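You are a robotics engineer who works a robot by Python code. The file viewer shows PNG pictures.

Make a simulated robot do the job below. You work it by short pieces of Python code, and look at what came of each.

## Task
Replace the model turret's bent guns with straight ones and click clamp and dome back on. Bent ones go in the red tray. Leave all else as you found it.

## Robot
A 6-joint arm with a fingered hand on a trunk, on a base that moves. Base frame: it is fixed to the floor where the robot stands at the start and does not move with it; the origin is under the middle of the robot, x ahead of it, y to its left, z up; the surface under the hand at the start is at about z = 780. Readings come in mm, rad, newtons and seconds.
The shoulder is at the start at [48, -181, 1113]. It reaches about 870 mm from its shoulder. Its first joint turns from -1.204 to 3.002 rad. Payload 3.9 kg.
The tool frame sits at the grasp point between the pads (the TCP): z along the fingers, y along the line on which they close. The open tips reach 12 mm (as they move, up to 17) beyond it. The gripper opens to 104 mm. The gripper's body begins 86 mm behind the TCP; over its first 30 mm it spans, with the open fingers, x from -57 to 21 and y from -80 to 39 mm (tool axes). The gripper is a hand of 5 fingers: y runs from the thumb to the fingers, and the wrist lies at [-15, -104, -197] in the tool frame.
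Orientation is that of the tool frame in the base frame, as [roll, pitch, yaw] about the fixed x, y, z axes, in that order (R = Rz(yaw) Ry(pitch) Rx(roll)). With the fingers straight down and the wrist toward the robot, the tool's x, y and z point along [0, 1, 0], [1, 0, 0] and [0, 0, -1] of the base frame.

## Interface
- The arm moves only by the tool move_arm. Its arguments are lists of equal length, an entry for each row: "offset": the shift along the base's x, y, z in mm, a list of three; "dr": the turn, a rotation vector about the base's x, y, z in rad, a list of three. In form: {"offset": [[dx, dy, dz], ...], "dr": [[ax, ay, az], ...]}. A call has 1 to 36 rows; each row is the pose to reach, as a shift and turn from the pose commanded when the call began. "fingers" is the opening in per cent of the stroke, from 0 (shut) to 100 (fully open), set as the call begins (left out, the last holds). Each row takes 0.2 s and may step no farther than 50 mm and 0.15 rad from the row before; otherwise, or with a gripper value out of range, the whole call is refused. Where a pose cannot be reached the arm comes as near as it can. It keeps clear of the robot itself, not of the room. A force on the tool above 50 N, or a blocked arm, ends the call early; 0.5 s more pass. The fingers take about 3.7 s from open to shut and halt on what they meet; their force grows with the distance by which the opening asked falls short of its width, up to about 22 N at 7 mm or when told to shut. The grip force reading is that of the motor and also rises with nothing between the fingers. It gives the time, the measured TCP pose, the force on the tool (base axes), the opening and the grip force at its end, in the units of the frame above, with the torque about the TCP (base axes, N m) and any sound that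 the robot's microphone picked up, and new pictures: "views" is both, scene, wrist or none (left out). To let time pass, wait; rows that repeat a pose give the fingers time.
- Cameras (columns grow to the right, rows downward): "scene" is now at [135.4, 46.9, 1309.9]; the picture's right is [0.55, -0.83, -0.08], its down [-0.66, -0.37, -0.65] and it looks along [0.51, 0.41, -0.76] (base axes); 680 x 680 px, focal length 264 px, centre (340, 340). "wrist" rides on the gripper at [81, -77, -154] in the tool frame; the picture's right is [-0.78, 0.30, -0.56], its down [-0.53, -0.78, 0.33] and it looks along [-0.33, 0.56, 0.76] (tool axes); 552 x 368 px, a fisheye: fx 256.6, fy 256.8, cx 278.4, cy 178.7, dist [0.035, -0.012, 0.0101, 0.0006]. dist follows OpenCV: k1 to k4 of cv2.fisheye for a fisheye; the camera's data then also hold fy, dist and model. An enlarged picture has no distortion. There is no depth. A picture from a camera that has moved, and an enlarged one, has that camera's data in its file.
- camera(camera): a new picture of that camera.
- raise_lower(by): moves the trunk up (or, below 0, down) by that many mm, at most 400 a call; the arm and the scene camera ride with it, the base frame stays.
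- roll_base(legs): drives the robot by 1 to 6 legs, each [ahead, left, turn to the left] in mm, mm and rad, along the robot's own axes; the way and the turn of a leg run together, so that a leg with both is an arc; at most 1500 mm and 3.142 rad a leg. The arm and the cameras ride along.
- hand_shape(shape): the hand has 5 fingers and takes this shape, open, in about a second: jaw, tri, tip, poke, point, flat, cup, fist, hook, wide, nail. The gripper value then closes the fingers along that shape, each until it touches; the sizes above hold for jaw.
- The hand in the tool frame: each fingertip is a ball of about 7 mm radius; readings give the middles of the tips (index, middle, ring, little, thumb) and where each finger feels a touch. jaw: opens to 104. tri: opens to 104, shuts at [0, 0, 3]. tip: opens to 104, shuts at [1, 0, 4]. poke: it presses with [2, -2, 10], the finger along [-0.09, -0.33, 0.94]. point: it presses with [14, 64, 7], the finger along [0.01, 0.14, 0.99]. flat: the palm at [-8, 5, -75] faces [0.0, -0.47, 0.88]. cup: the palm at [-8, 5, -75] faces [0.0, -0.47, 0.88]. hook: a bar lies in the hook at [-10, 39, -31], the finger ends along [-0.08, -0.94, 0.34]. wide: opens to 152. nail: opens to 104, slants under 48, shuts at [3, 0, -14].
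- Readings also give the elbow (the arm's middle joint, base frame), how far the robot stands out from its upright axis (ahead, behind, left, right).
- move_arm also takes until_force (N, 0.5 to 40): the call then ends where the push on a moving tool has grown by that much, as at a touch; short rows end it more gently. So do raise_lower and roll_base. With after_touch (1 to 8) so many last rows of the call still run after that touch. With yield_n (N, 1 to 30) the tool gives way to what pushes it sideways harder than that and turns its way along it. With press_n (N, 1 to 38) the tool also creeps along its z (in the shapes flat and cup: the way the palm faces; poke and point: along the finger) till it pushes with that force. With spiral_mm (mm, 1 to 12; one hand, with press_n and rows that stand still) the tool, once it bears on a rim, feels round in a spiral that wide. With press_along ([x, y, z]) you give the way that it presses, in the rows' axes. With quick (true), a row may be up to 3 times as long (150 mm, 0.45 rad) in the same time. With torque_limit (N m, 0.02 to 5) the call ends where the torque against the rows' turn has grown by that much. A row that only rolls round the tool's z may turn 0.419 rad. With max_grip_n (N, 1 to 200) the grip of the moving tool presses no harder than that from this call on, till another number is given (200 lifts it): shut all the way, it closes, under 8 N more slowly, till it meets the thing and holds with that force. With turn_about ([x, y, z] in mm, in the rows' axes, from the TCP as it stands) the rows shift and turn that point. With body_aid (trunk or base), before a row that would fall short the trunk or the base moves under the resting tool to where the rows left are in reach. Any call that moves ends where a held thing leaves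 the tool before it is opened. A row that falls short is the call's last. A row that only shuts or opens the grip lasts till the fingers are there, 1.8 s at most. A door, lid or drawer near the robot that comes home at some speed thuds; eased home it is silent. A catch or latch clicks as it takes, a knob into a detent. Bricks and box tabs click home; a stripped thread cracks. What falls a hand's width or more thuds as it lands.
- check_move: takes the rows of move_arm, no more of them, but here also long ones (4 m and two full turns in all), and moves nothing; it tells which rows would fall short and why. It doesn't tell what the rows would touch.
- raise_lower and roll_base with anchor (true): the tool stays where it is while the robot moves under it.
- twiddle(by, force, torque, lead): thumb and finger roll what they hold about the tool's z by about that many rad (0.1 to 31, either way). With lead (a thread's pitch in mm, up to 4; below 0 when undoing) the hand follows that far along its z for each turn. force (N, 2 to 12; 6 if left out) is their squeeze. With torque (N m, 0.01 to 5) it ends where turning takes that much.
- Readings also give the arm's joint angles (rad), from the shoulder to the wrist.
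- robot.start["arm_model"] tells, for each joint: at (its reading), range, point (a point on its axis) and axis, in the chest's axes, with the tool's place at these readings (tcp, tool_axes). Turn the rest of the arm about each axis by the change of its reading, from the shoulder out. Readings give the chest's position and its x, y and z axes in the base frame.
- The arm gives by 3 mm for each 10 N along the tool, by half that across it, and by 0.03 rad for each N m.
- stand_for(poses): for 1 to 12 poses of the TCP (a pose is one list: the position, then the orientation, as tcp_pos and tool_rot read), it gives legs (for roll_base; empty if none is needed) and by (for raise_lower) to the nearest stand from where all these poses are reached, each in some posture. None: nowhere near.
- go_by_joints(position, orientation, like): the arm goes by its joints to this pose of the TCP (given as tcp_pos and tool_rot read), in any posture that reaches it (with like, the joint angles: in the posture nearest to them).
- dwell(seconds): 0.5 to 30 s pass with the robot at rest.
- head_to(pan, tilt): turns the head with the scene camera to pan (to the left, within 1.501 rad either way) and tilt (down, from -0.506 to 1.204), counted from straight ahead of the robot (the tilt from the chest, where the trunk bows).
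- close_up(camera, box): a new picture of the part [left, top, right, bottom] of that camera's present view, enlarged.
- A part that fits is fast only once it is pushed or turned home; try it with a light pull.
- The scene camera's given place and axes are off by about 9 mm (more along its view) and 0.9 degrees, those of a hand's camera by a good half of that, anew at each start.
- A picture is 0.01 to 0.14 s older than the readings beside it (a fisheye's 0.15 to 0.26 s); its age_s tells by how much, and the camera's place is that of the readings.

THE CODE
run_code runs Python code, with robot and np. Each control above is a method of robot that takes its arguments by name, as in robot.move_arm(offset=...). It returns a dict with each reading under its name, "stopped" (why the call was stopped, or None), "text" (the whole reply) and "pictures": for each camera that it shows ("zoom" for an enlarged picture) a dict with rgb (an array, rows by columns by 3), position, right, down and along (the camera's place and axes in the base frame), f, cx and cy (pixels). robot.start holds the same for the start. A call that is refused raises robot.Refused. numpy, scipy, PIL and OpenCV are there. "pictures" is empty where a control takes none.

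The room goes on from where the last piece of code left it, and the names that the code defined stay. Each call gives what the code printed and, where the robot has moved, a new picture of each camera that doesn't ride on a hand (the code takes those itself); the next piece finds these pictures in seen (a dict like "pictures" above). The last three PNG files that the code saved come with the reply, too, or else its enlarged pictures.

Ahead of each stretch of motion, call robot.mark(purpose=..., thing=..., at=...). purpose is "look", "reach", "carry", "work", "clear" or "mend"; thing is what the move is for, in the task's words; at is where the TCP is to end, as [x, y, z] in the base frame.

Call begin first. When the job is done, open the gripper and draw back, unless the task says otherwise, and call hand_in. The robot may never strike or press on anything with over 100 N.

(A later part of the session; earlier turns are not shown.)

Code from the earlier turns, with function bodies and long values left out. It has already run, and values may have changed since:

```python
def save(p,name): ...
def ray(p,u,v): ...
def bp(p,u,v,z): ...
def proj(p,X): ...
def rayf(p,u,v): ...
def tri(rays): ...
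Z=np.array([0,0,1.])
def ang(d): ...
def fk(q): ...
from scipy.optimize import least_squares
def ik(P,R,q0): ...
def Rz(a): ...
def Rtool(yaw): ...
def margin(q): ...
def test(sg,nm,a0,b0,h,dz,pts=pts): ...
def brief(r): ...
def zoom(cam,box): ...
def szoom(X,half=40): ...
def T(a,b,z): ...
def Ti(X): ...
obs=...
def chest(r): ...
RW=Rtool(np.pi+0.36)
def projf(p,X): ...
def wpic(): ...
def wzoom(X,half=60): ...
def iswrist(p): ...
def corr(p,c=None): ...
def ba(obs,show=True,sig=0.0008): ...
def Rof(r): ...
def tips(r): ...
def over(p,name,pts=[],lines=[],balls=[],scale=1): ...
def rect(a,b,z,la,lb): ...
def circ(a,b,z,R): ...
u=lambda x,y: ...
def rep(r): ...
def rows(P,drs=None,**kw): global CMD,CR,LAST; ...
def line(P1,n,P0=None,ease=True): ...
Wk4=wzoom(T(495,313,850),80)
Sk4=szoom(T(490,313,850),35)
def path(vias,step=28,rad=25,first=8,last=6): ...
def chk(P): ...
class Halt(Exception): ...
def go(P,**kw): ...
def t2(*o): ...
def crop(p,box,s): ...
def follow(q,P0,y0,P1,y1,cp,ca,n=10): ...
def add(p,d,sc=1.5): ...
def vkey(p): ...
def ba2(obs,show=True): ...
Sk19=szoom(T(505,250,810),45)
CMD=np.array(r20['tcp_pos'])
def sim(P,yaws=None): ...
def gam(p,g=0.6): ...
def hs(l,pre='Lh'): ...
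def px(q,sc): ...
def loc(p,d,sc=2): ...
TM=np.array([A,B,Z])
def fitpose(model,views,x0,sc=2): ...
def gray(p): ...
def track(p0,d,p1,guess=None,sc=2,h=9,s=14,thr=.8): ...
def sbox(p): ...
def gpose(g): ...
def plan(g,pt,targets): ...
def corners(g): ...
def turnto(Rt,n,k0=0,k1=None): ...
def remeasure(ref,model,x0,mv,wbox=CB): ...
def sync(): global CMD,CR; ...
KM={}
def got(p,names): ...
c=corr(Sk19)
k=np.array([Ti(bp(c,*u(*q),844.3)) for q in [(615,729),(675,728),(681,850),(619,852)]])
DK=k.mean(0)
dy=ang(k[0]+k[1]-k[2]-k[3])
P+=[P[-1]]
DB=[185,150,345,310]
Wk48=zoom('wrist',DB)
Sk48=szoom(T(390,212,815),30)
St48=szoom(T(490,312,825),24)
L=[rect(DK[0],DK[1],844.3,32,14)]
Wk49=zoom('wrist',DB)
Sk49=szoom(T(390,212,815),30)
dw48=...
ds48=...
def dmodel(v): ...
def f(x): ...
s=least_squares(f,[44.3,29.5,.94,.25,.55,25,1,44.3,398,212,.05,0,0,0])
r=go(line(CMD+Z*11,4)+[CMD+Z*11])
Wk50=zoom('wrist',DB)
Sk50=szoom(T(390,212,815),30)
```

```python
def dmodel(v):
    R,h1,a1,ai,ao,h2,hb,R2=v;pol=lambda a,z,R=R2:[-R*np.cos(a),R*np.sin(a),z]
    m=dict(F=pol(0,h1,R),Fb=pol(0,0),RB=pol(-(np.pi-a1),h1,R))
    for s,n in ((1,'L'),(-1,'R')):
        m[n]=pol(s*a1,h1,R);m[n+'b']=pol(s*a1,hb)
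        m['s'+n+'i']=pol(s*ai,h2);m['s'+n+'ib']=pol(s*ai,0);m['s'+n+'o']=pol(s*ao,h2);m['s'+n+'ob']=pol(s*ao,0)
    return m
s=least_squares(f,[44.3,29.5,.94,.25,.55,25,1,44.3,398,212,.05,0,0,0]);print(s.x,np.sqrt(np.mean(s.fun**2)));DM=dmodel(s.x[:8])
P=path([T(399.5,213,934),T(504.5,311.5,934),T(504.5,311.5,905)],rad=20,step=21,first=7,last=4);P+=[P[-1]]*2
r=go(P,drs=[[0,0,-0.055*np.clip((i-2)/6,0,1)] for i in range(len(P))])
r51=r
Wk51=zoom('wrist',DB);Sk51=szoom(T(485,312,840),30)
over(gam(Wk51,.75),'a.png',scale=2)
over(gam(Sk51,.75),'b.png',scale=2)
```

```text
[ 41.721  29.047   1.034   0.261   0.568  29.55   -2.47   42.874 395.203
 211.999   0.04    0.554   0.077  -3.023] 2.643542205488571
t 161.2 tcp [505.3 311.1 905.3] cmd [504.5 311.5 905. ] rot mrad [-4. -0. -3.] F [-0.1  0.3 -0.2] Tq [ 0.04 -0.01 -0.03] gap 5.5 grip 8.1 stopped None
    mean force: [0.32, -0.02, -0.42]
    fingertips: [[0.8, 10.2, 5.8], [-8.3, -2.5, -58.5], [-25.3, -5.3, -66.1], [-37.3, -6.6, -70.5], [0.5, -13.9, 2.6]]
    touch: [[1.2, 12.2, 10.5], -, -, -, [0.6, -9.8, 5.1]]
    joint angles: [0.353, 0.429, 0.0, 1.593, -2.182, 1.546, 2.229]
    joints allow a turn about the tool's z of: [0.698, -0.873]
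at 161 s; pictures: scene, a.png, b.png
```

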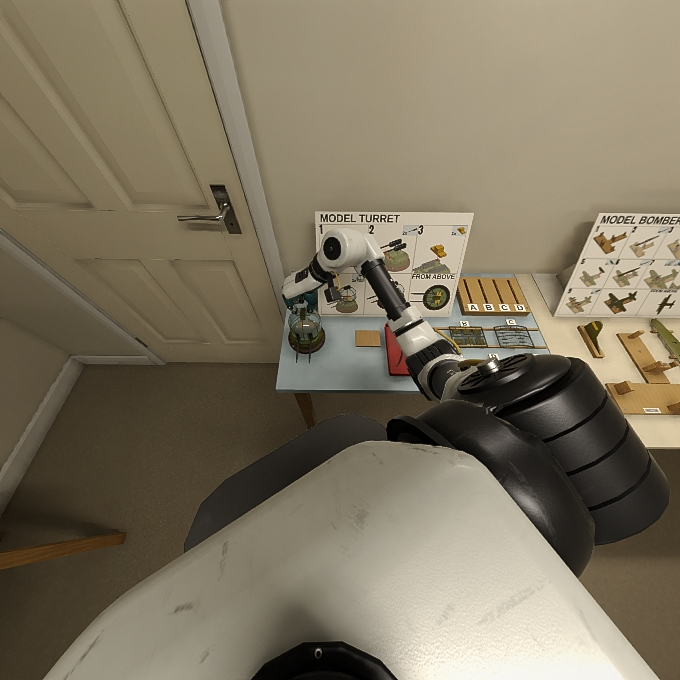

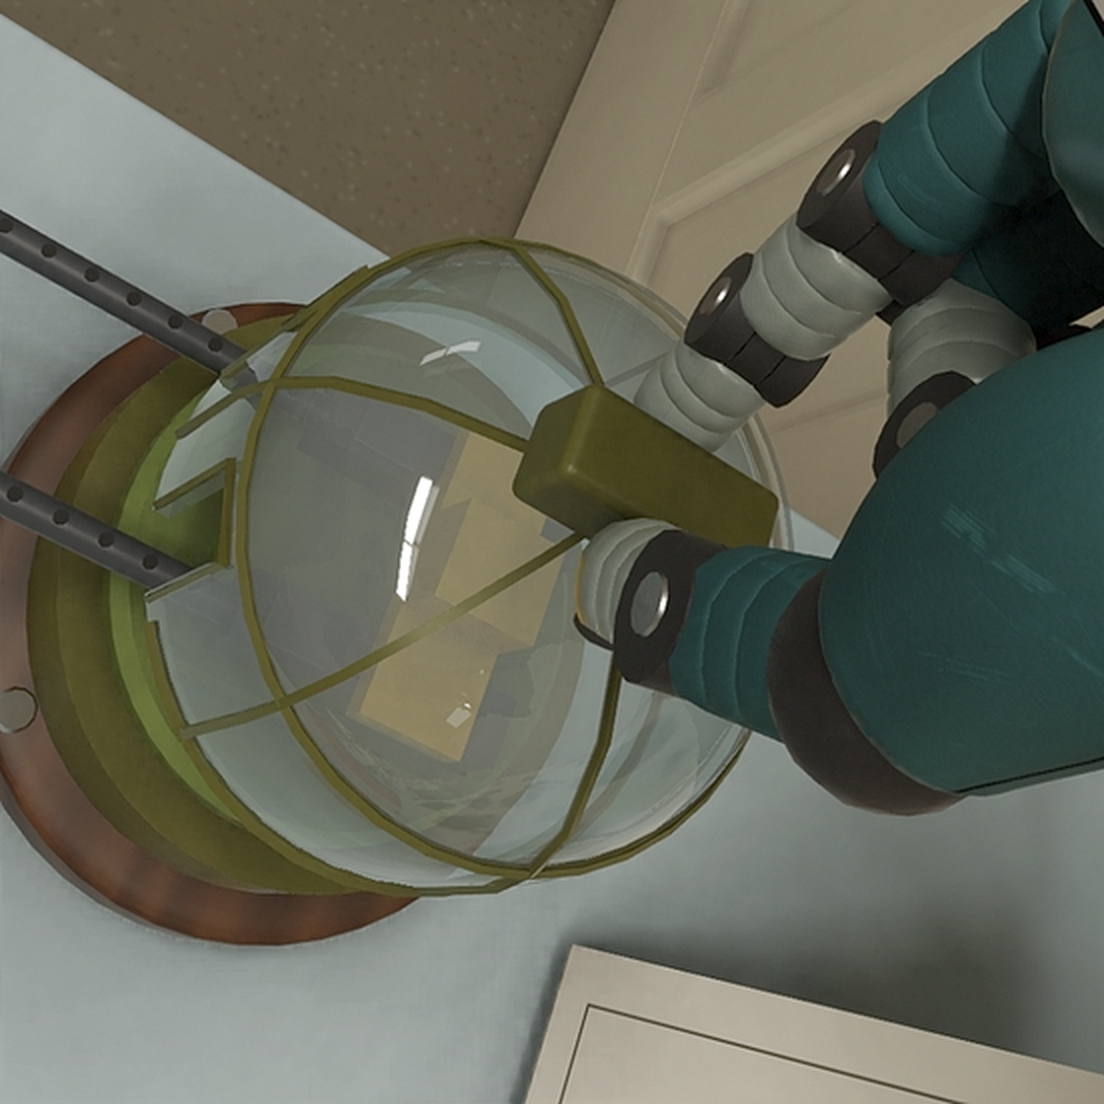

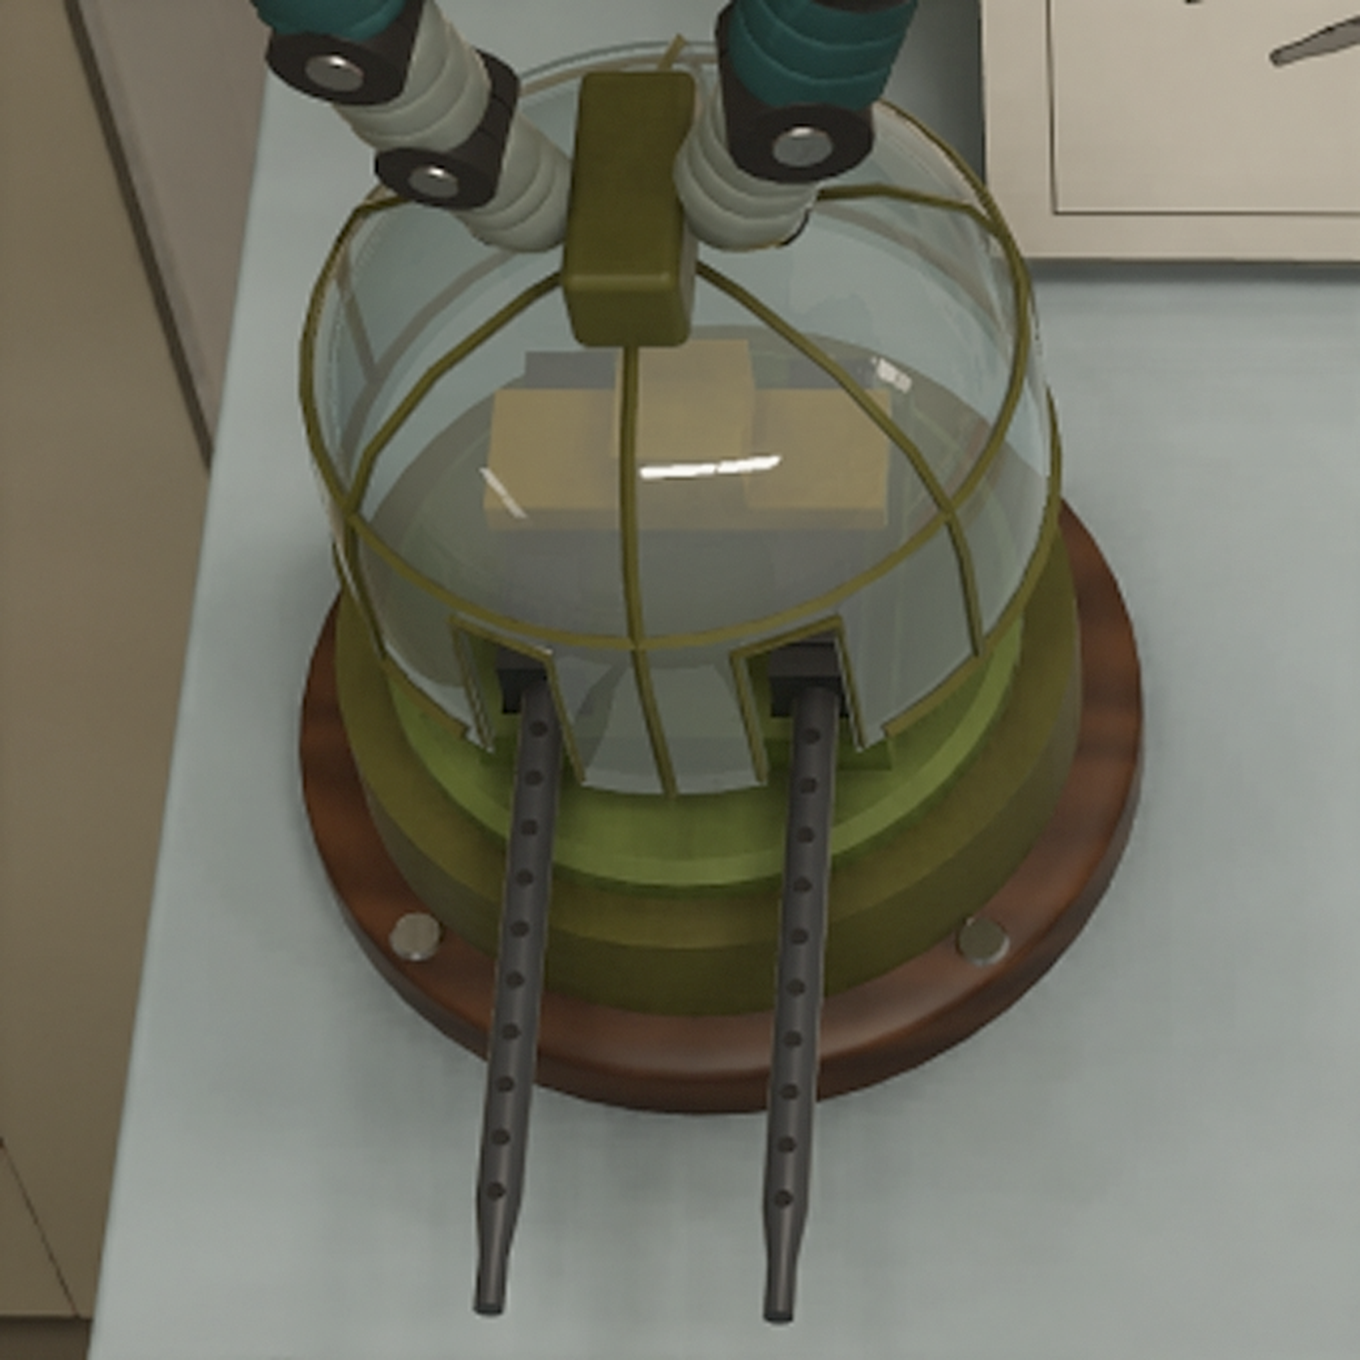

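```python
def dmodel(v):
    R,h1,a1,ai,ao,h2,a2,R2=v;pol=lambda a,z,R=R2:[-R*np.cos(a),R*np.sin(a),z]
    m=dict(F=pol(0,h1,R),Fb=pol(0,0),RB=pol(-a2,h1,R))
    for s,n in ((1,'L'),(-1,'R')):
        m[n]=pol(s*a1,h1,R);m[n+'b']=pol(s*a1,0.5)
        m['s'+n+'i']=pol(s*ai,h2);m['s'+n+'ib']=pol(s*ai,0);m['s'+n+'o']=pol(s*ao,h2);m['s'+n+'ob']=pol(s*ao,0)
    return m
s=least_squares(f,[44.3,29.5,.94,.25,.55,25,2,44.3,398,212,.05,0,0,0]);print(s.x,np.sqrt(np.mean(s.fun**2)));DM=dmodel(s.x[:8])
st=[n for n in obs if n not in KM and not n.startswith(('rib','kF'))]
c4=[loc(p,got(p,st)) for p in (Wk4,Sk4)]
print('as found:');g0=fitpose(DM,[(c4[0],dict(F=(268,300),R=(272,539),Fb=(197,333),Rb=(202,552),sRi=(235,358),sRib=(188,386),sRo=(229,432),sRob=(173,455),RB=(458,660))),(c4[1],dict(F=(507,635),R=(701,556),L=(329,556),Fb=(524,727),Rb=(716,640),Lb=(345,638),sRi=(570,644),sRib=(582,718),sRo=(631,622),sRob=(642,698),sLi=(451,642),sLo=(393,623)))],[505,311,811],1.5)
w51=dict(Rh2=(150,562),Rh3=(106,540),Rh4=(60,517),Rh5=(14,494),screw=(16,708),sheetBL=(574,945),screwL=(220,323))
s51=dict(hs([(812,735),(808,785),(805,835),(802,885),(799,936)],'Rh'),screwL=(415,937),screw=(984,941),sheetBL=(989,257))
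dw51=dict(F=(272,386),R=(286,703),Fb=(177,435),Rb=(187,733),sRi=(232,462),sRib=(156,506),sRo=(225,564),sRob=(147,599),RB=(535,869))
ds51=dict(F=(636,645),R=(949,514),L=(350,515),Fb=(672,797),Rb=(978,654),Lb=(383,658),sRi=(736,658),sRib=(763,782),sRo=(837,621),sRob=(861,747),sLi=(544,657),sLib=(581,782),sLo=(456,620),sLob=(489,748))
cw,cs=loc(Wk51,w51),loc(Sk51,s51)
g=fitpose(DM,[(cw,dw51),(cs,ds51)],[505,311,840])
```

```text
[ 43.583  31.399   0.963   0.249   0.541  29.449   1.939  44.89  397.358
 212.8     0.059  -0.031  -0.262  -1.34 ] 0.7807439671863307
loc shift [-0.24 -0.55  1.14] rms px 0.43
loc shift [ 0.18 -0.   -0.09] rms px 0.48
as found:
pose [503.12 311.85 808.87] rot mrad [ 5. -1. 15.] sd [0.21 0.19 0.42] [4. 5. 4.] rms 1.92
loc shift [0.47 1.5  0.45] rms px 0.47
loc shift [-0.04  0.02 -0.07] rms px 0.29
pose [505.18 310.04 837.88] rot mrad [-26.  -3.  10.] sd [0.18 0.13 0.31] [3. 4. 3.] rms 1.66
at 161 s; pictures: none, as the robot has not moved
```

```python
robot.mark(purpose='work',thing='dome',at=list(T(503.7,311,875)))
P,D=plan(g,[0,0,0],[((503.6,311.2,z),[0,0,.005]) for z in (834.5,830,825.5,821,817.5,815.3,813.8,812.3,811,809.8,808.6,807.6)])
r=rows(P,drs=D,until_force=2.5)
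r52=r
Wk52=zoom('wrist',DB);Sk52=zoom('scene',np.round(sbox(Sk4)))
over(gam(Wk52,.75),'a.png',scale=2)
over(Sk52,'b.png',scale=1.5)
```

```text
t 164.2 tcp [502.4 311.7 876.5] cmd [502.4 311.7 876.5] rot mrad [22.  5. -7.] F [ 0.3  2.9 -1.7] Tq [ 0.03 -0.    0.04] gap 5.6 grip 8.6 stopped stopped in row 12: the force on the tool changed by as much as was asked; the commanded pose now lies on the row's line, as far along as the tool got
    fingertips: [[0.9, 11.7, 4.6], [-8.3, -2.5, -58.5], [-25.3, -5.3, -66.1], [-37.3, -6.6, -70.5], [-0.3, -12.2, 3.7]]
    touch: [[0.8, 12.8, 11.0], -, -, -, [-0.3, -9.1, 4.0]]
    joint angles: [0.3, 0.422, 0.0, 1.553, -2.164, 1.463, 2.173]
    joints allow a turn about the tool's z of: [0.698, -0.873]
    heard: snap
    stopped in row 12: the force on the tool changed by as much as was asked; the commanded pose now lies on the row's line, as far along as the tool got
at 164 s; pictures: scene, a.png, b.png
```

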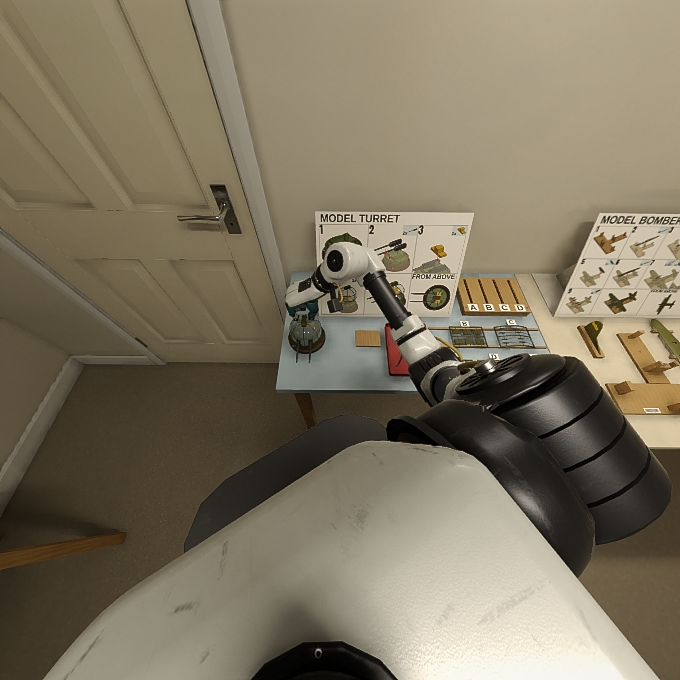

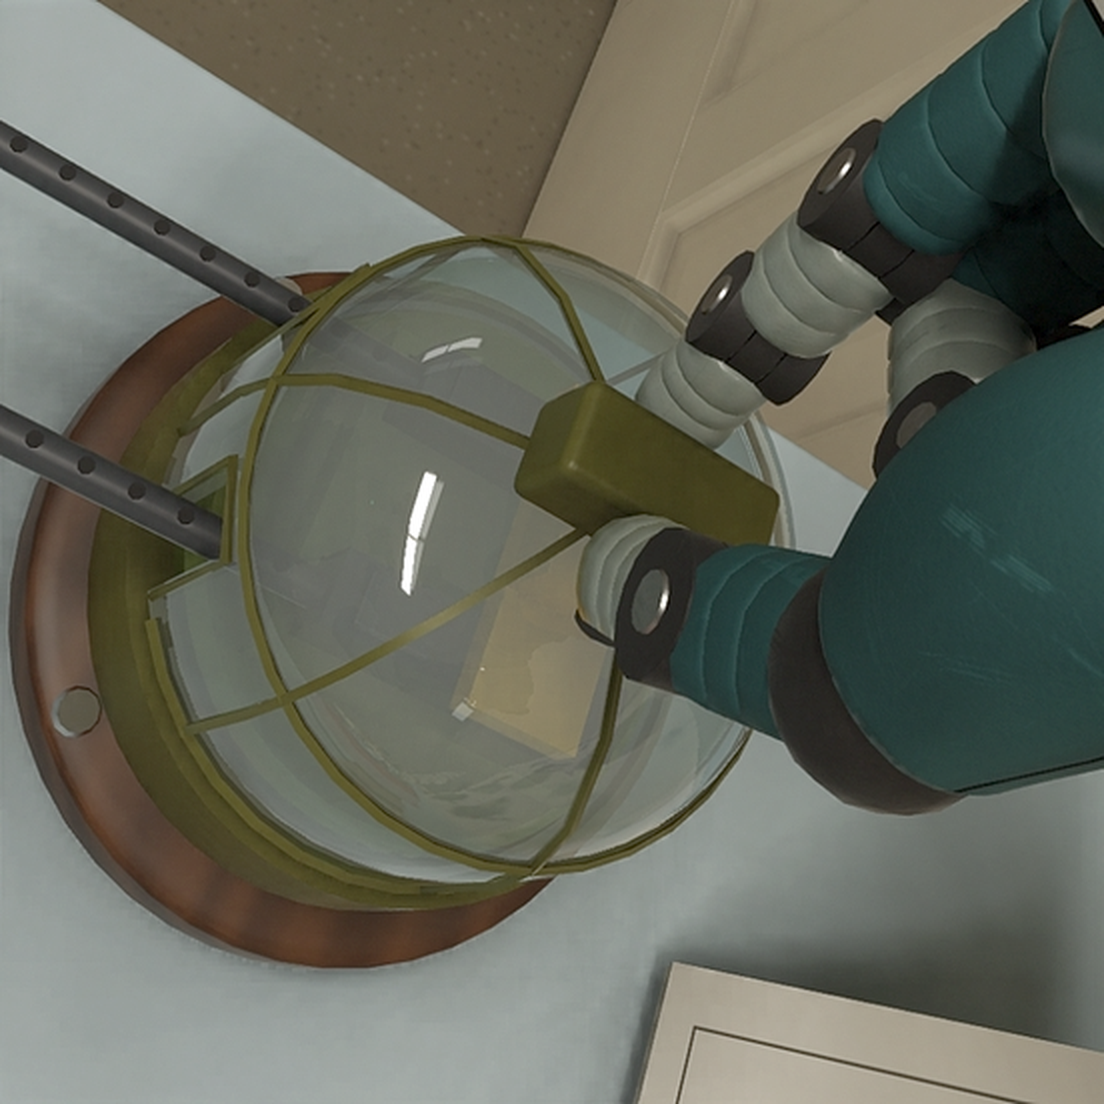

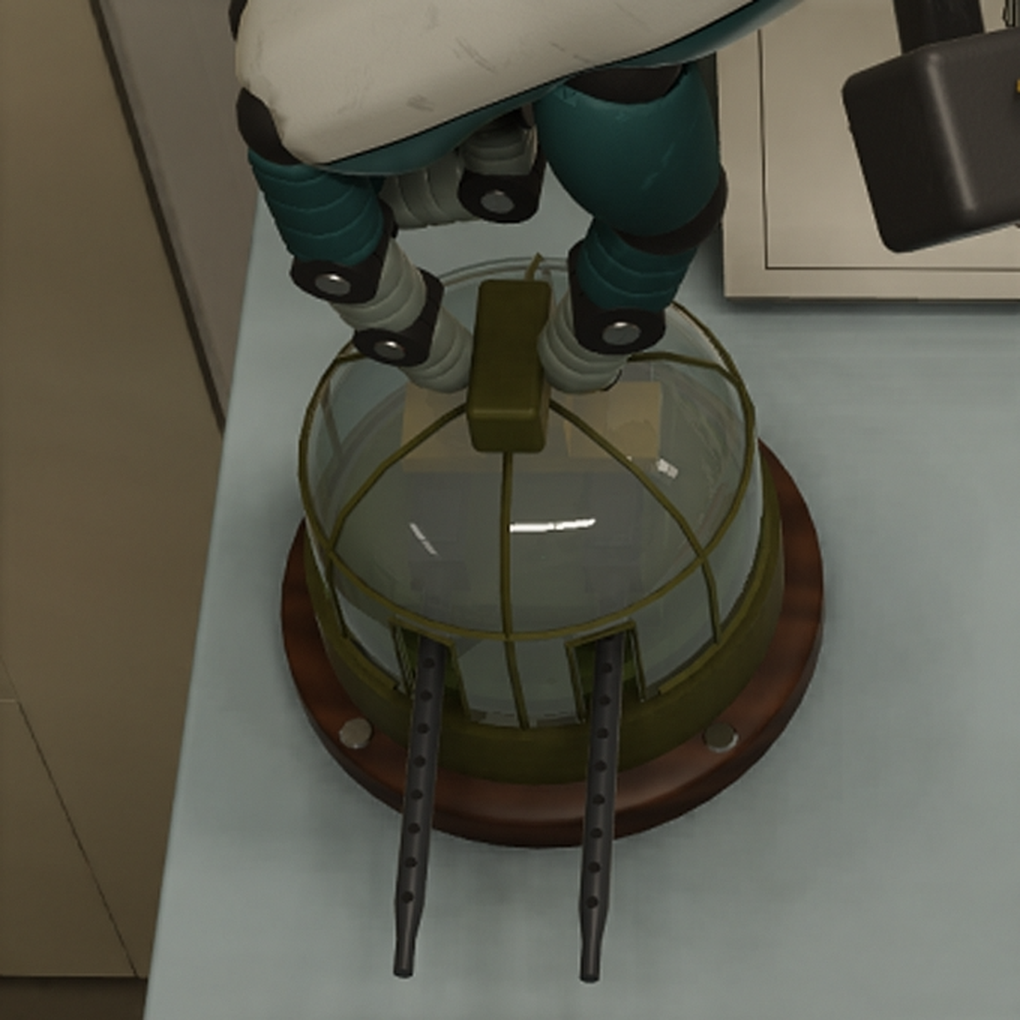

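```python
r=rows([CMD+T(0,0.8,0.3)]*3)
Sk53=zoom('scene',np.round(sbox(Sk4)));over(Sk53,'b.png',scale=1.5)
```

```text
t 164.8 tcp [502.3 311.9 876.5] cmd [502.4 312.5 876.8] rot mrad [23.  3. -9.] F [ 1.7  0.2 -2.2] Tq [ 0.03 -0.01 -0.03] gap 5.6 grip 8.6 stopped None
    mean force: [1.08, 1.39, -3.0]
    fingertips: [[0.9, 11.7, 4.6], [-8.3, -2.5, -58.5], [-25.3, -5.3, -66.1], [-37.3, -6.6, -70.5], [0.4, -14.2, 4.1]]
    touch: [[0.8, 12.0, 11.4], -, -, -, [-0.5, -9.0, 5.2]]
    joint angles: [0.3, 0.421, 0.0, 1.555, -2.169, 1.464, 2.176]
    joints allow a turn about the tool's z of: [0.698, -0.873]
at 165 s; pictures: scene, b.png
```

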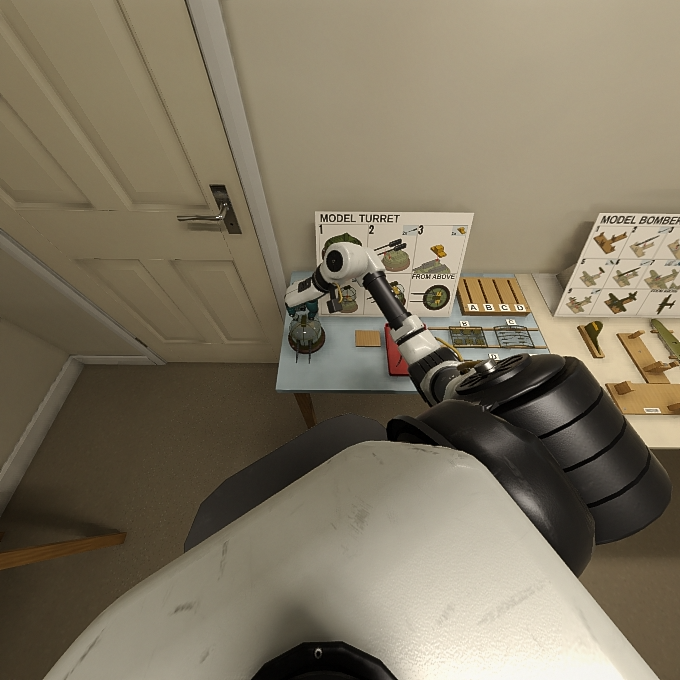

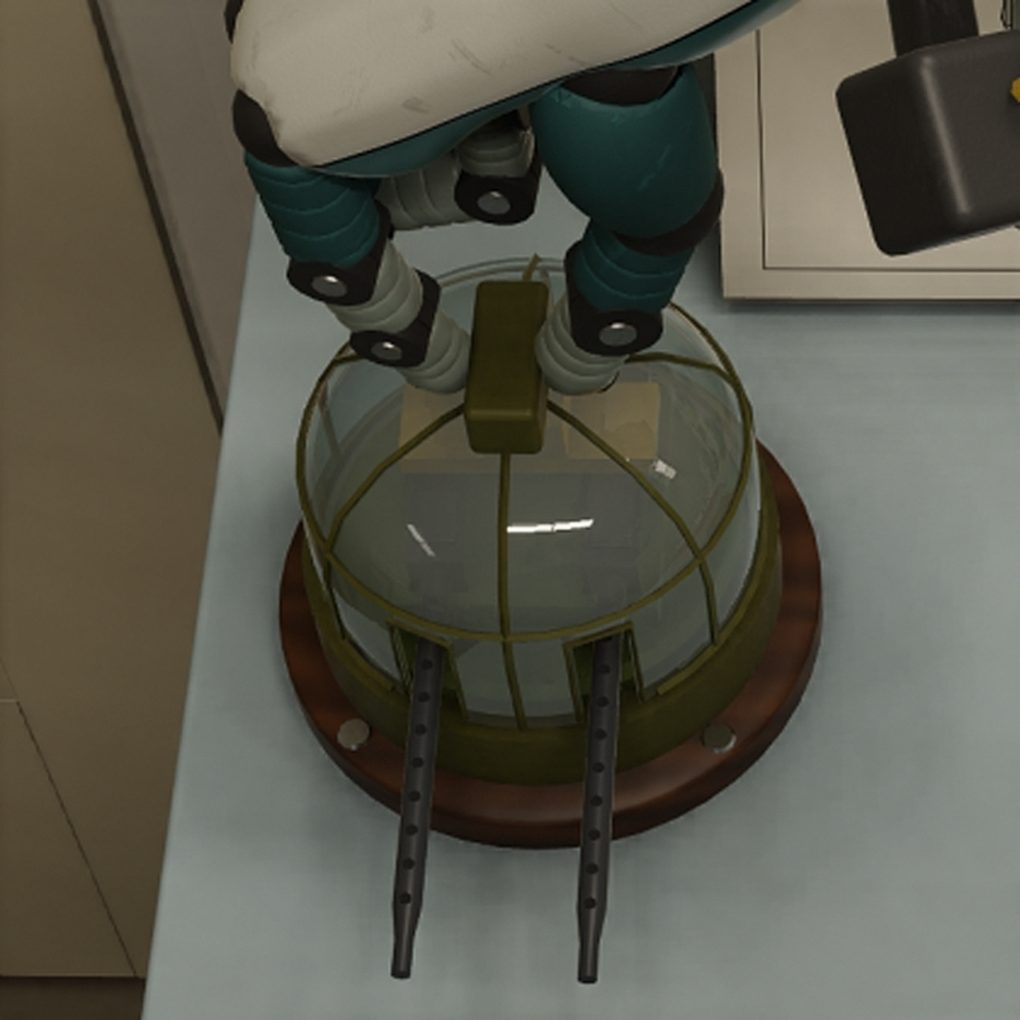

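```python
print(CMD, Ti(CMD))
P=path([CMD+Z*50, T(430,300,980)])
print(len(P)); 
for p in P: print(np.round(Ti(p),1))
print(chk(P))
```

```text
[361.02  468.749 876.8  ] [502.381 312.528 876.8  ]
9
[502.4 312.5 883.6]
[502.4 312.5 896.4]
[500.8 312.3 915. ]
[489.3 310.3 935.5]
[470.8 307.1 950. ]
[454.5 304.2 962. ]
[442.2 302.1 971. ]
[434.1 300.7 977. ]
[430. 300. 980.]
every row is in reach 9
None
at 165 s; pictures: scene
```

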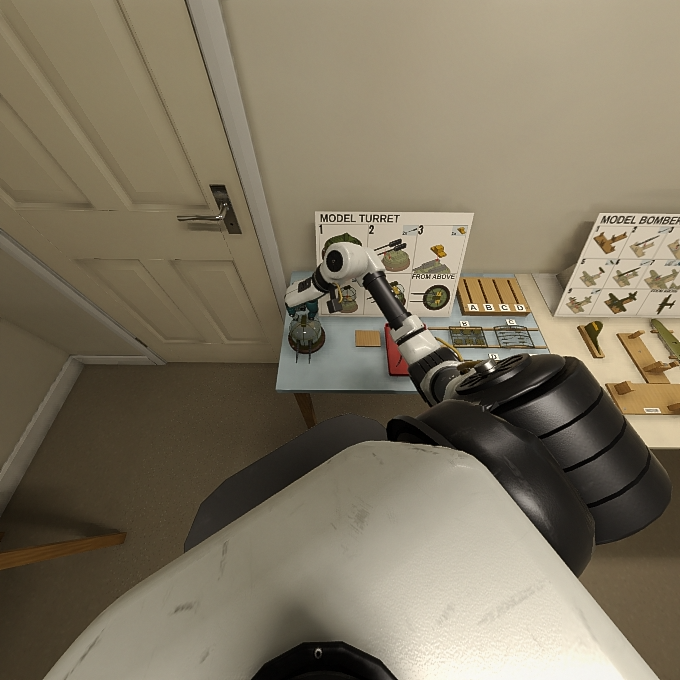

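```python
END=T(430,300,980)
robot.mark(purpose='clear',thing='dome',at=[float(x) for x in END])
r=go([CMD-Z*0.5],fingers=35)
print(r['text'])
```

```text
t 166.3 tcp [501.9 311.4 876.3] cmd [502.4 312.5 876.3] rot mrad [23.  3. -9.] F [ 0.3 -0.2  0.9] Tq [-0.01  0.    0.03] gap 35.8 grip 0.0 stopped None
    fingertips: [[-0.3, 27.0, 3.6], [-8.1, -3.8, -45.9], [-25.4, -7.5, -57.3], [-36.4, -8.4, -64.6], [0.1, -25.6, 3.9]]
    joint angles: [0.302, 0.421, 0.0, 1.555, -2.168, 1.466, 2.176]
    joints allow a turn about the tool's z of: [0.698, -0.873]
time: 166.3
tcp_pos: [361.0, 467.5, 876.3]
tool_rot: [3.119, -0.003, -2.791]
wrist_force: [0.4, -0.1, 0.9]
wrist_torque: [-0.01, 0.0, 0.03]
finger_gap: 35.8
grasp_force: 0.0
shape: tip
fingertips: [[-0.3, 27.0, 3.6], [-8.1, -3.8, -45.9], [-25.4, -7.5, -57.3], [-36.4, -8.4, -64.6], [0.1, -25.6, 3.9]]
joint angles: [0.302, 0.421, 0.0, 1.555, -2.168, 1.466, 2.176]
elbow: [262.5, 117.7, 987.8]
joints allow a turn about the tool's z of: [0.698, -0.873]
trunk travel left (down, up): [-374.0, 83.0]
robot x, y, heading: [-64.1, 209.8, 0.916]
stands out: [529.0, 326.0, 286.0, 389.0]
chest position: [-77.0, 188.4, 1270.6]
chest axes: [[0.6089, 0.793, -0.0204], [-0.7931, 0.6091, 0.0027], [0.0146, 0.0145, 0.9998]]
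head pan, tilt: [-0.55, 1.002]
at 166 s; pictures: scene
```

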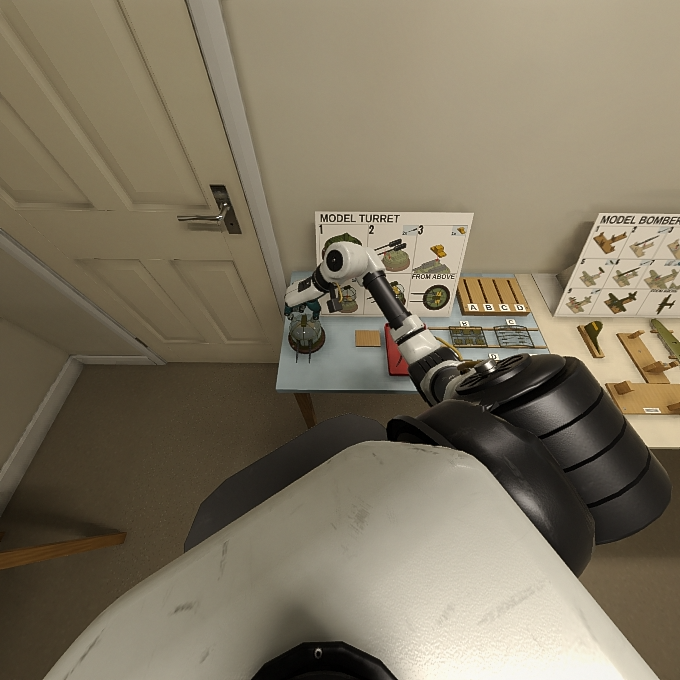

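```python
P=path([CMD+Z*50, END])
r=go(P,fingers=70,views='wrist')
print(r['text'])
save(r['pictures']['wrist'],'w.png')
z1=szoom(T(480,312,830),35); save(z1,'a.png')
z2=szoom(T(460,15,790),45); save(z2,'b.png')
```

```text
t 168.6 tcp [432.  298.9 980.6] cmd [430. 300. 980.] rot mrad [23.  3. -9.] F [ 0.1 -0.4 -0.7] Tq [0.01 0.01 0.  ] gap 73.8 grip 0.1 stopped None
    fingertips: [[-0.3, 44.7, 3.5], [-8.1, -3.8, -45.9], [-24.9, -7.6, -55.0], [-36.0, -8.8, -62.2], [0.4, -43.9, 2.7]]
    joint angles: [0.293, 0.52, 0.0, 1.972, -2.072, 1.66, 2.536]
    joints allow a turn about the tool's z of: [0.349, -0.524]
time: 168.6
tcp_pos: [299.9, 431.3, 980.6]
tool_rot: [3.119, -0.003, -2.791]
wrist_force: [0.2, -0.3, -0.7]
wrist_torque: [0.01, 0.01, 0.0]
finger_gap: 73.8
grasp_force: 0.1
shape: tip
fingertips: [[-0.3, 44.7, 3.5], [-8.1, -3.8, -45.9], [-24.9, -7.6, -55.0], [-36.0, -8.8, -62.2], [0.4, -43.9, 2.7]]
joint angles: [0.293, 0.52, 0.0, 1.972, -2.072, 1.66, 2.536]
elbow: [283.8, 95.3, 1002.8]
joints allow a turn about the tool's z of: [0.349, -0.524]
trunk travel left (down, up): [-374.0, 83.0]
robot x, y, heading: [-64.1, 209.8, 0.916]
stands out: [462.0, 326.0, 286.0, 418.0]
chest position: [-77.1, 188.1, 1270.6]
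chest axes: [[0.6089, 0.793, -0.0202], [-0.7931, 0.6091, 0.0028], [0.0145, 0.0144, 0.9998]]
head pan, tilt: [-0.55, 1.002]
at 169 s; pictures: scene, w.png, a.png, b.png
```

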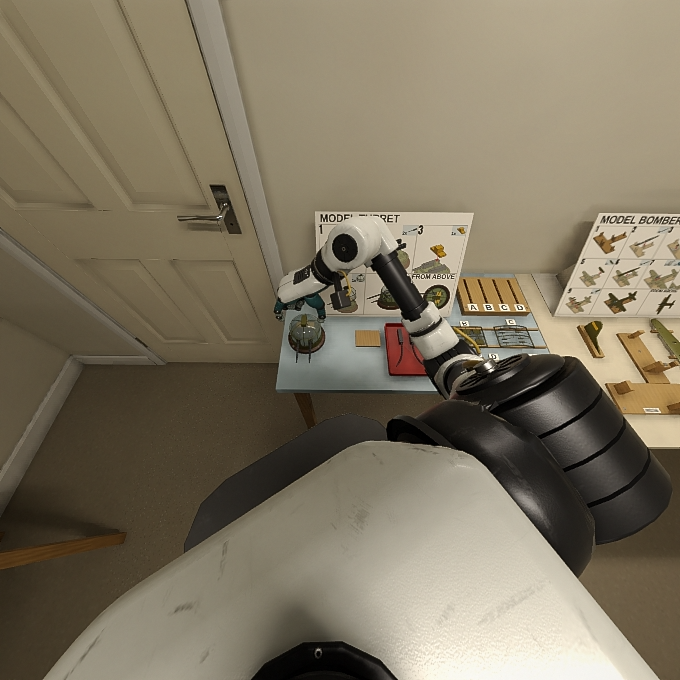

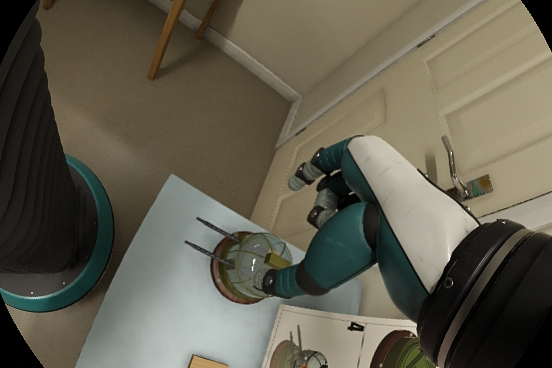

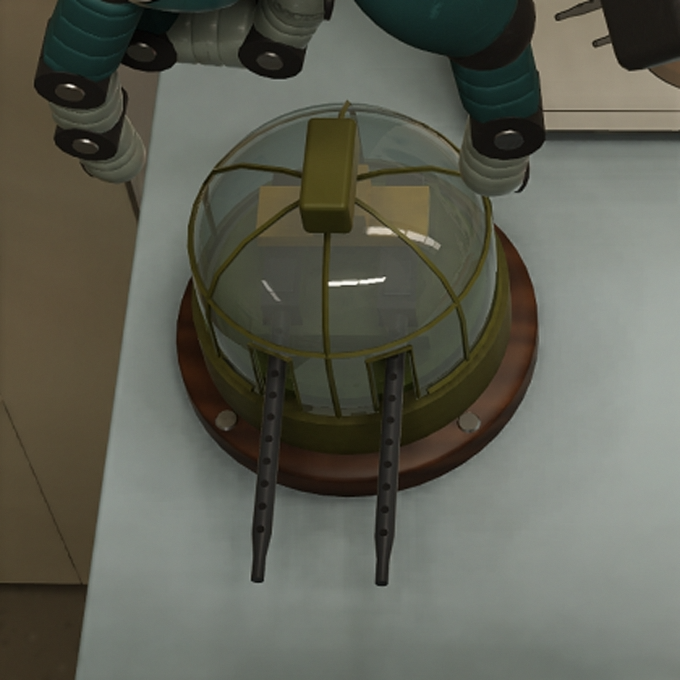

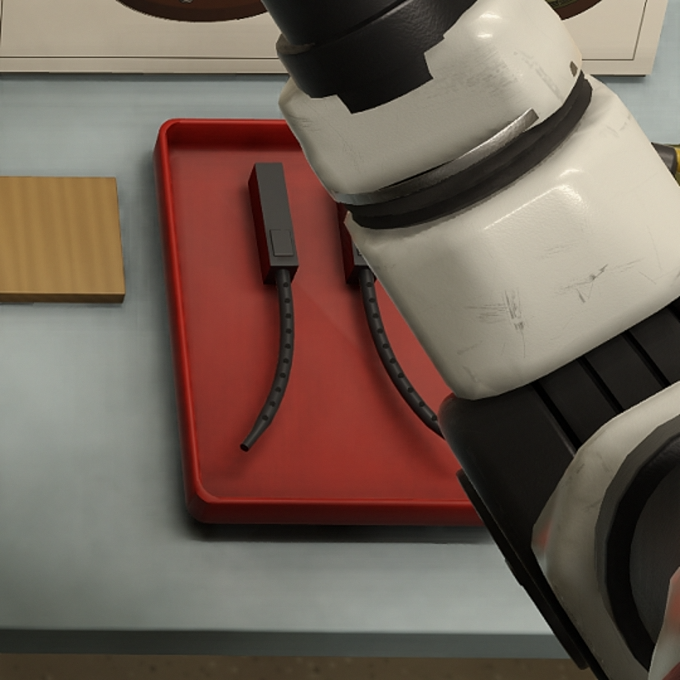

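Request:
hand_in()

```text
Handed in.
```

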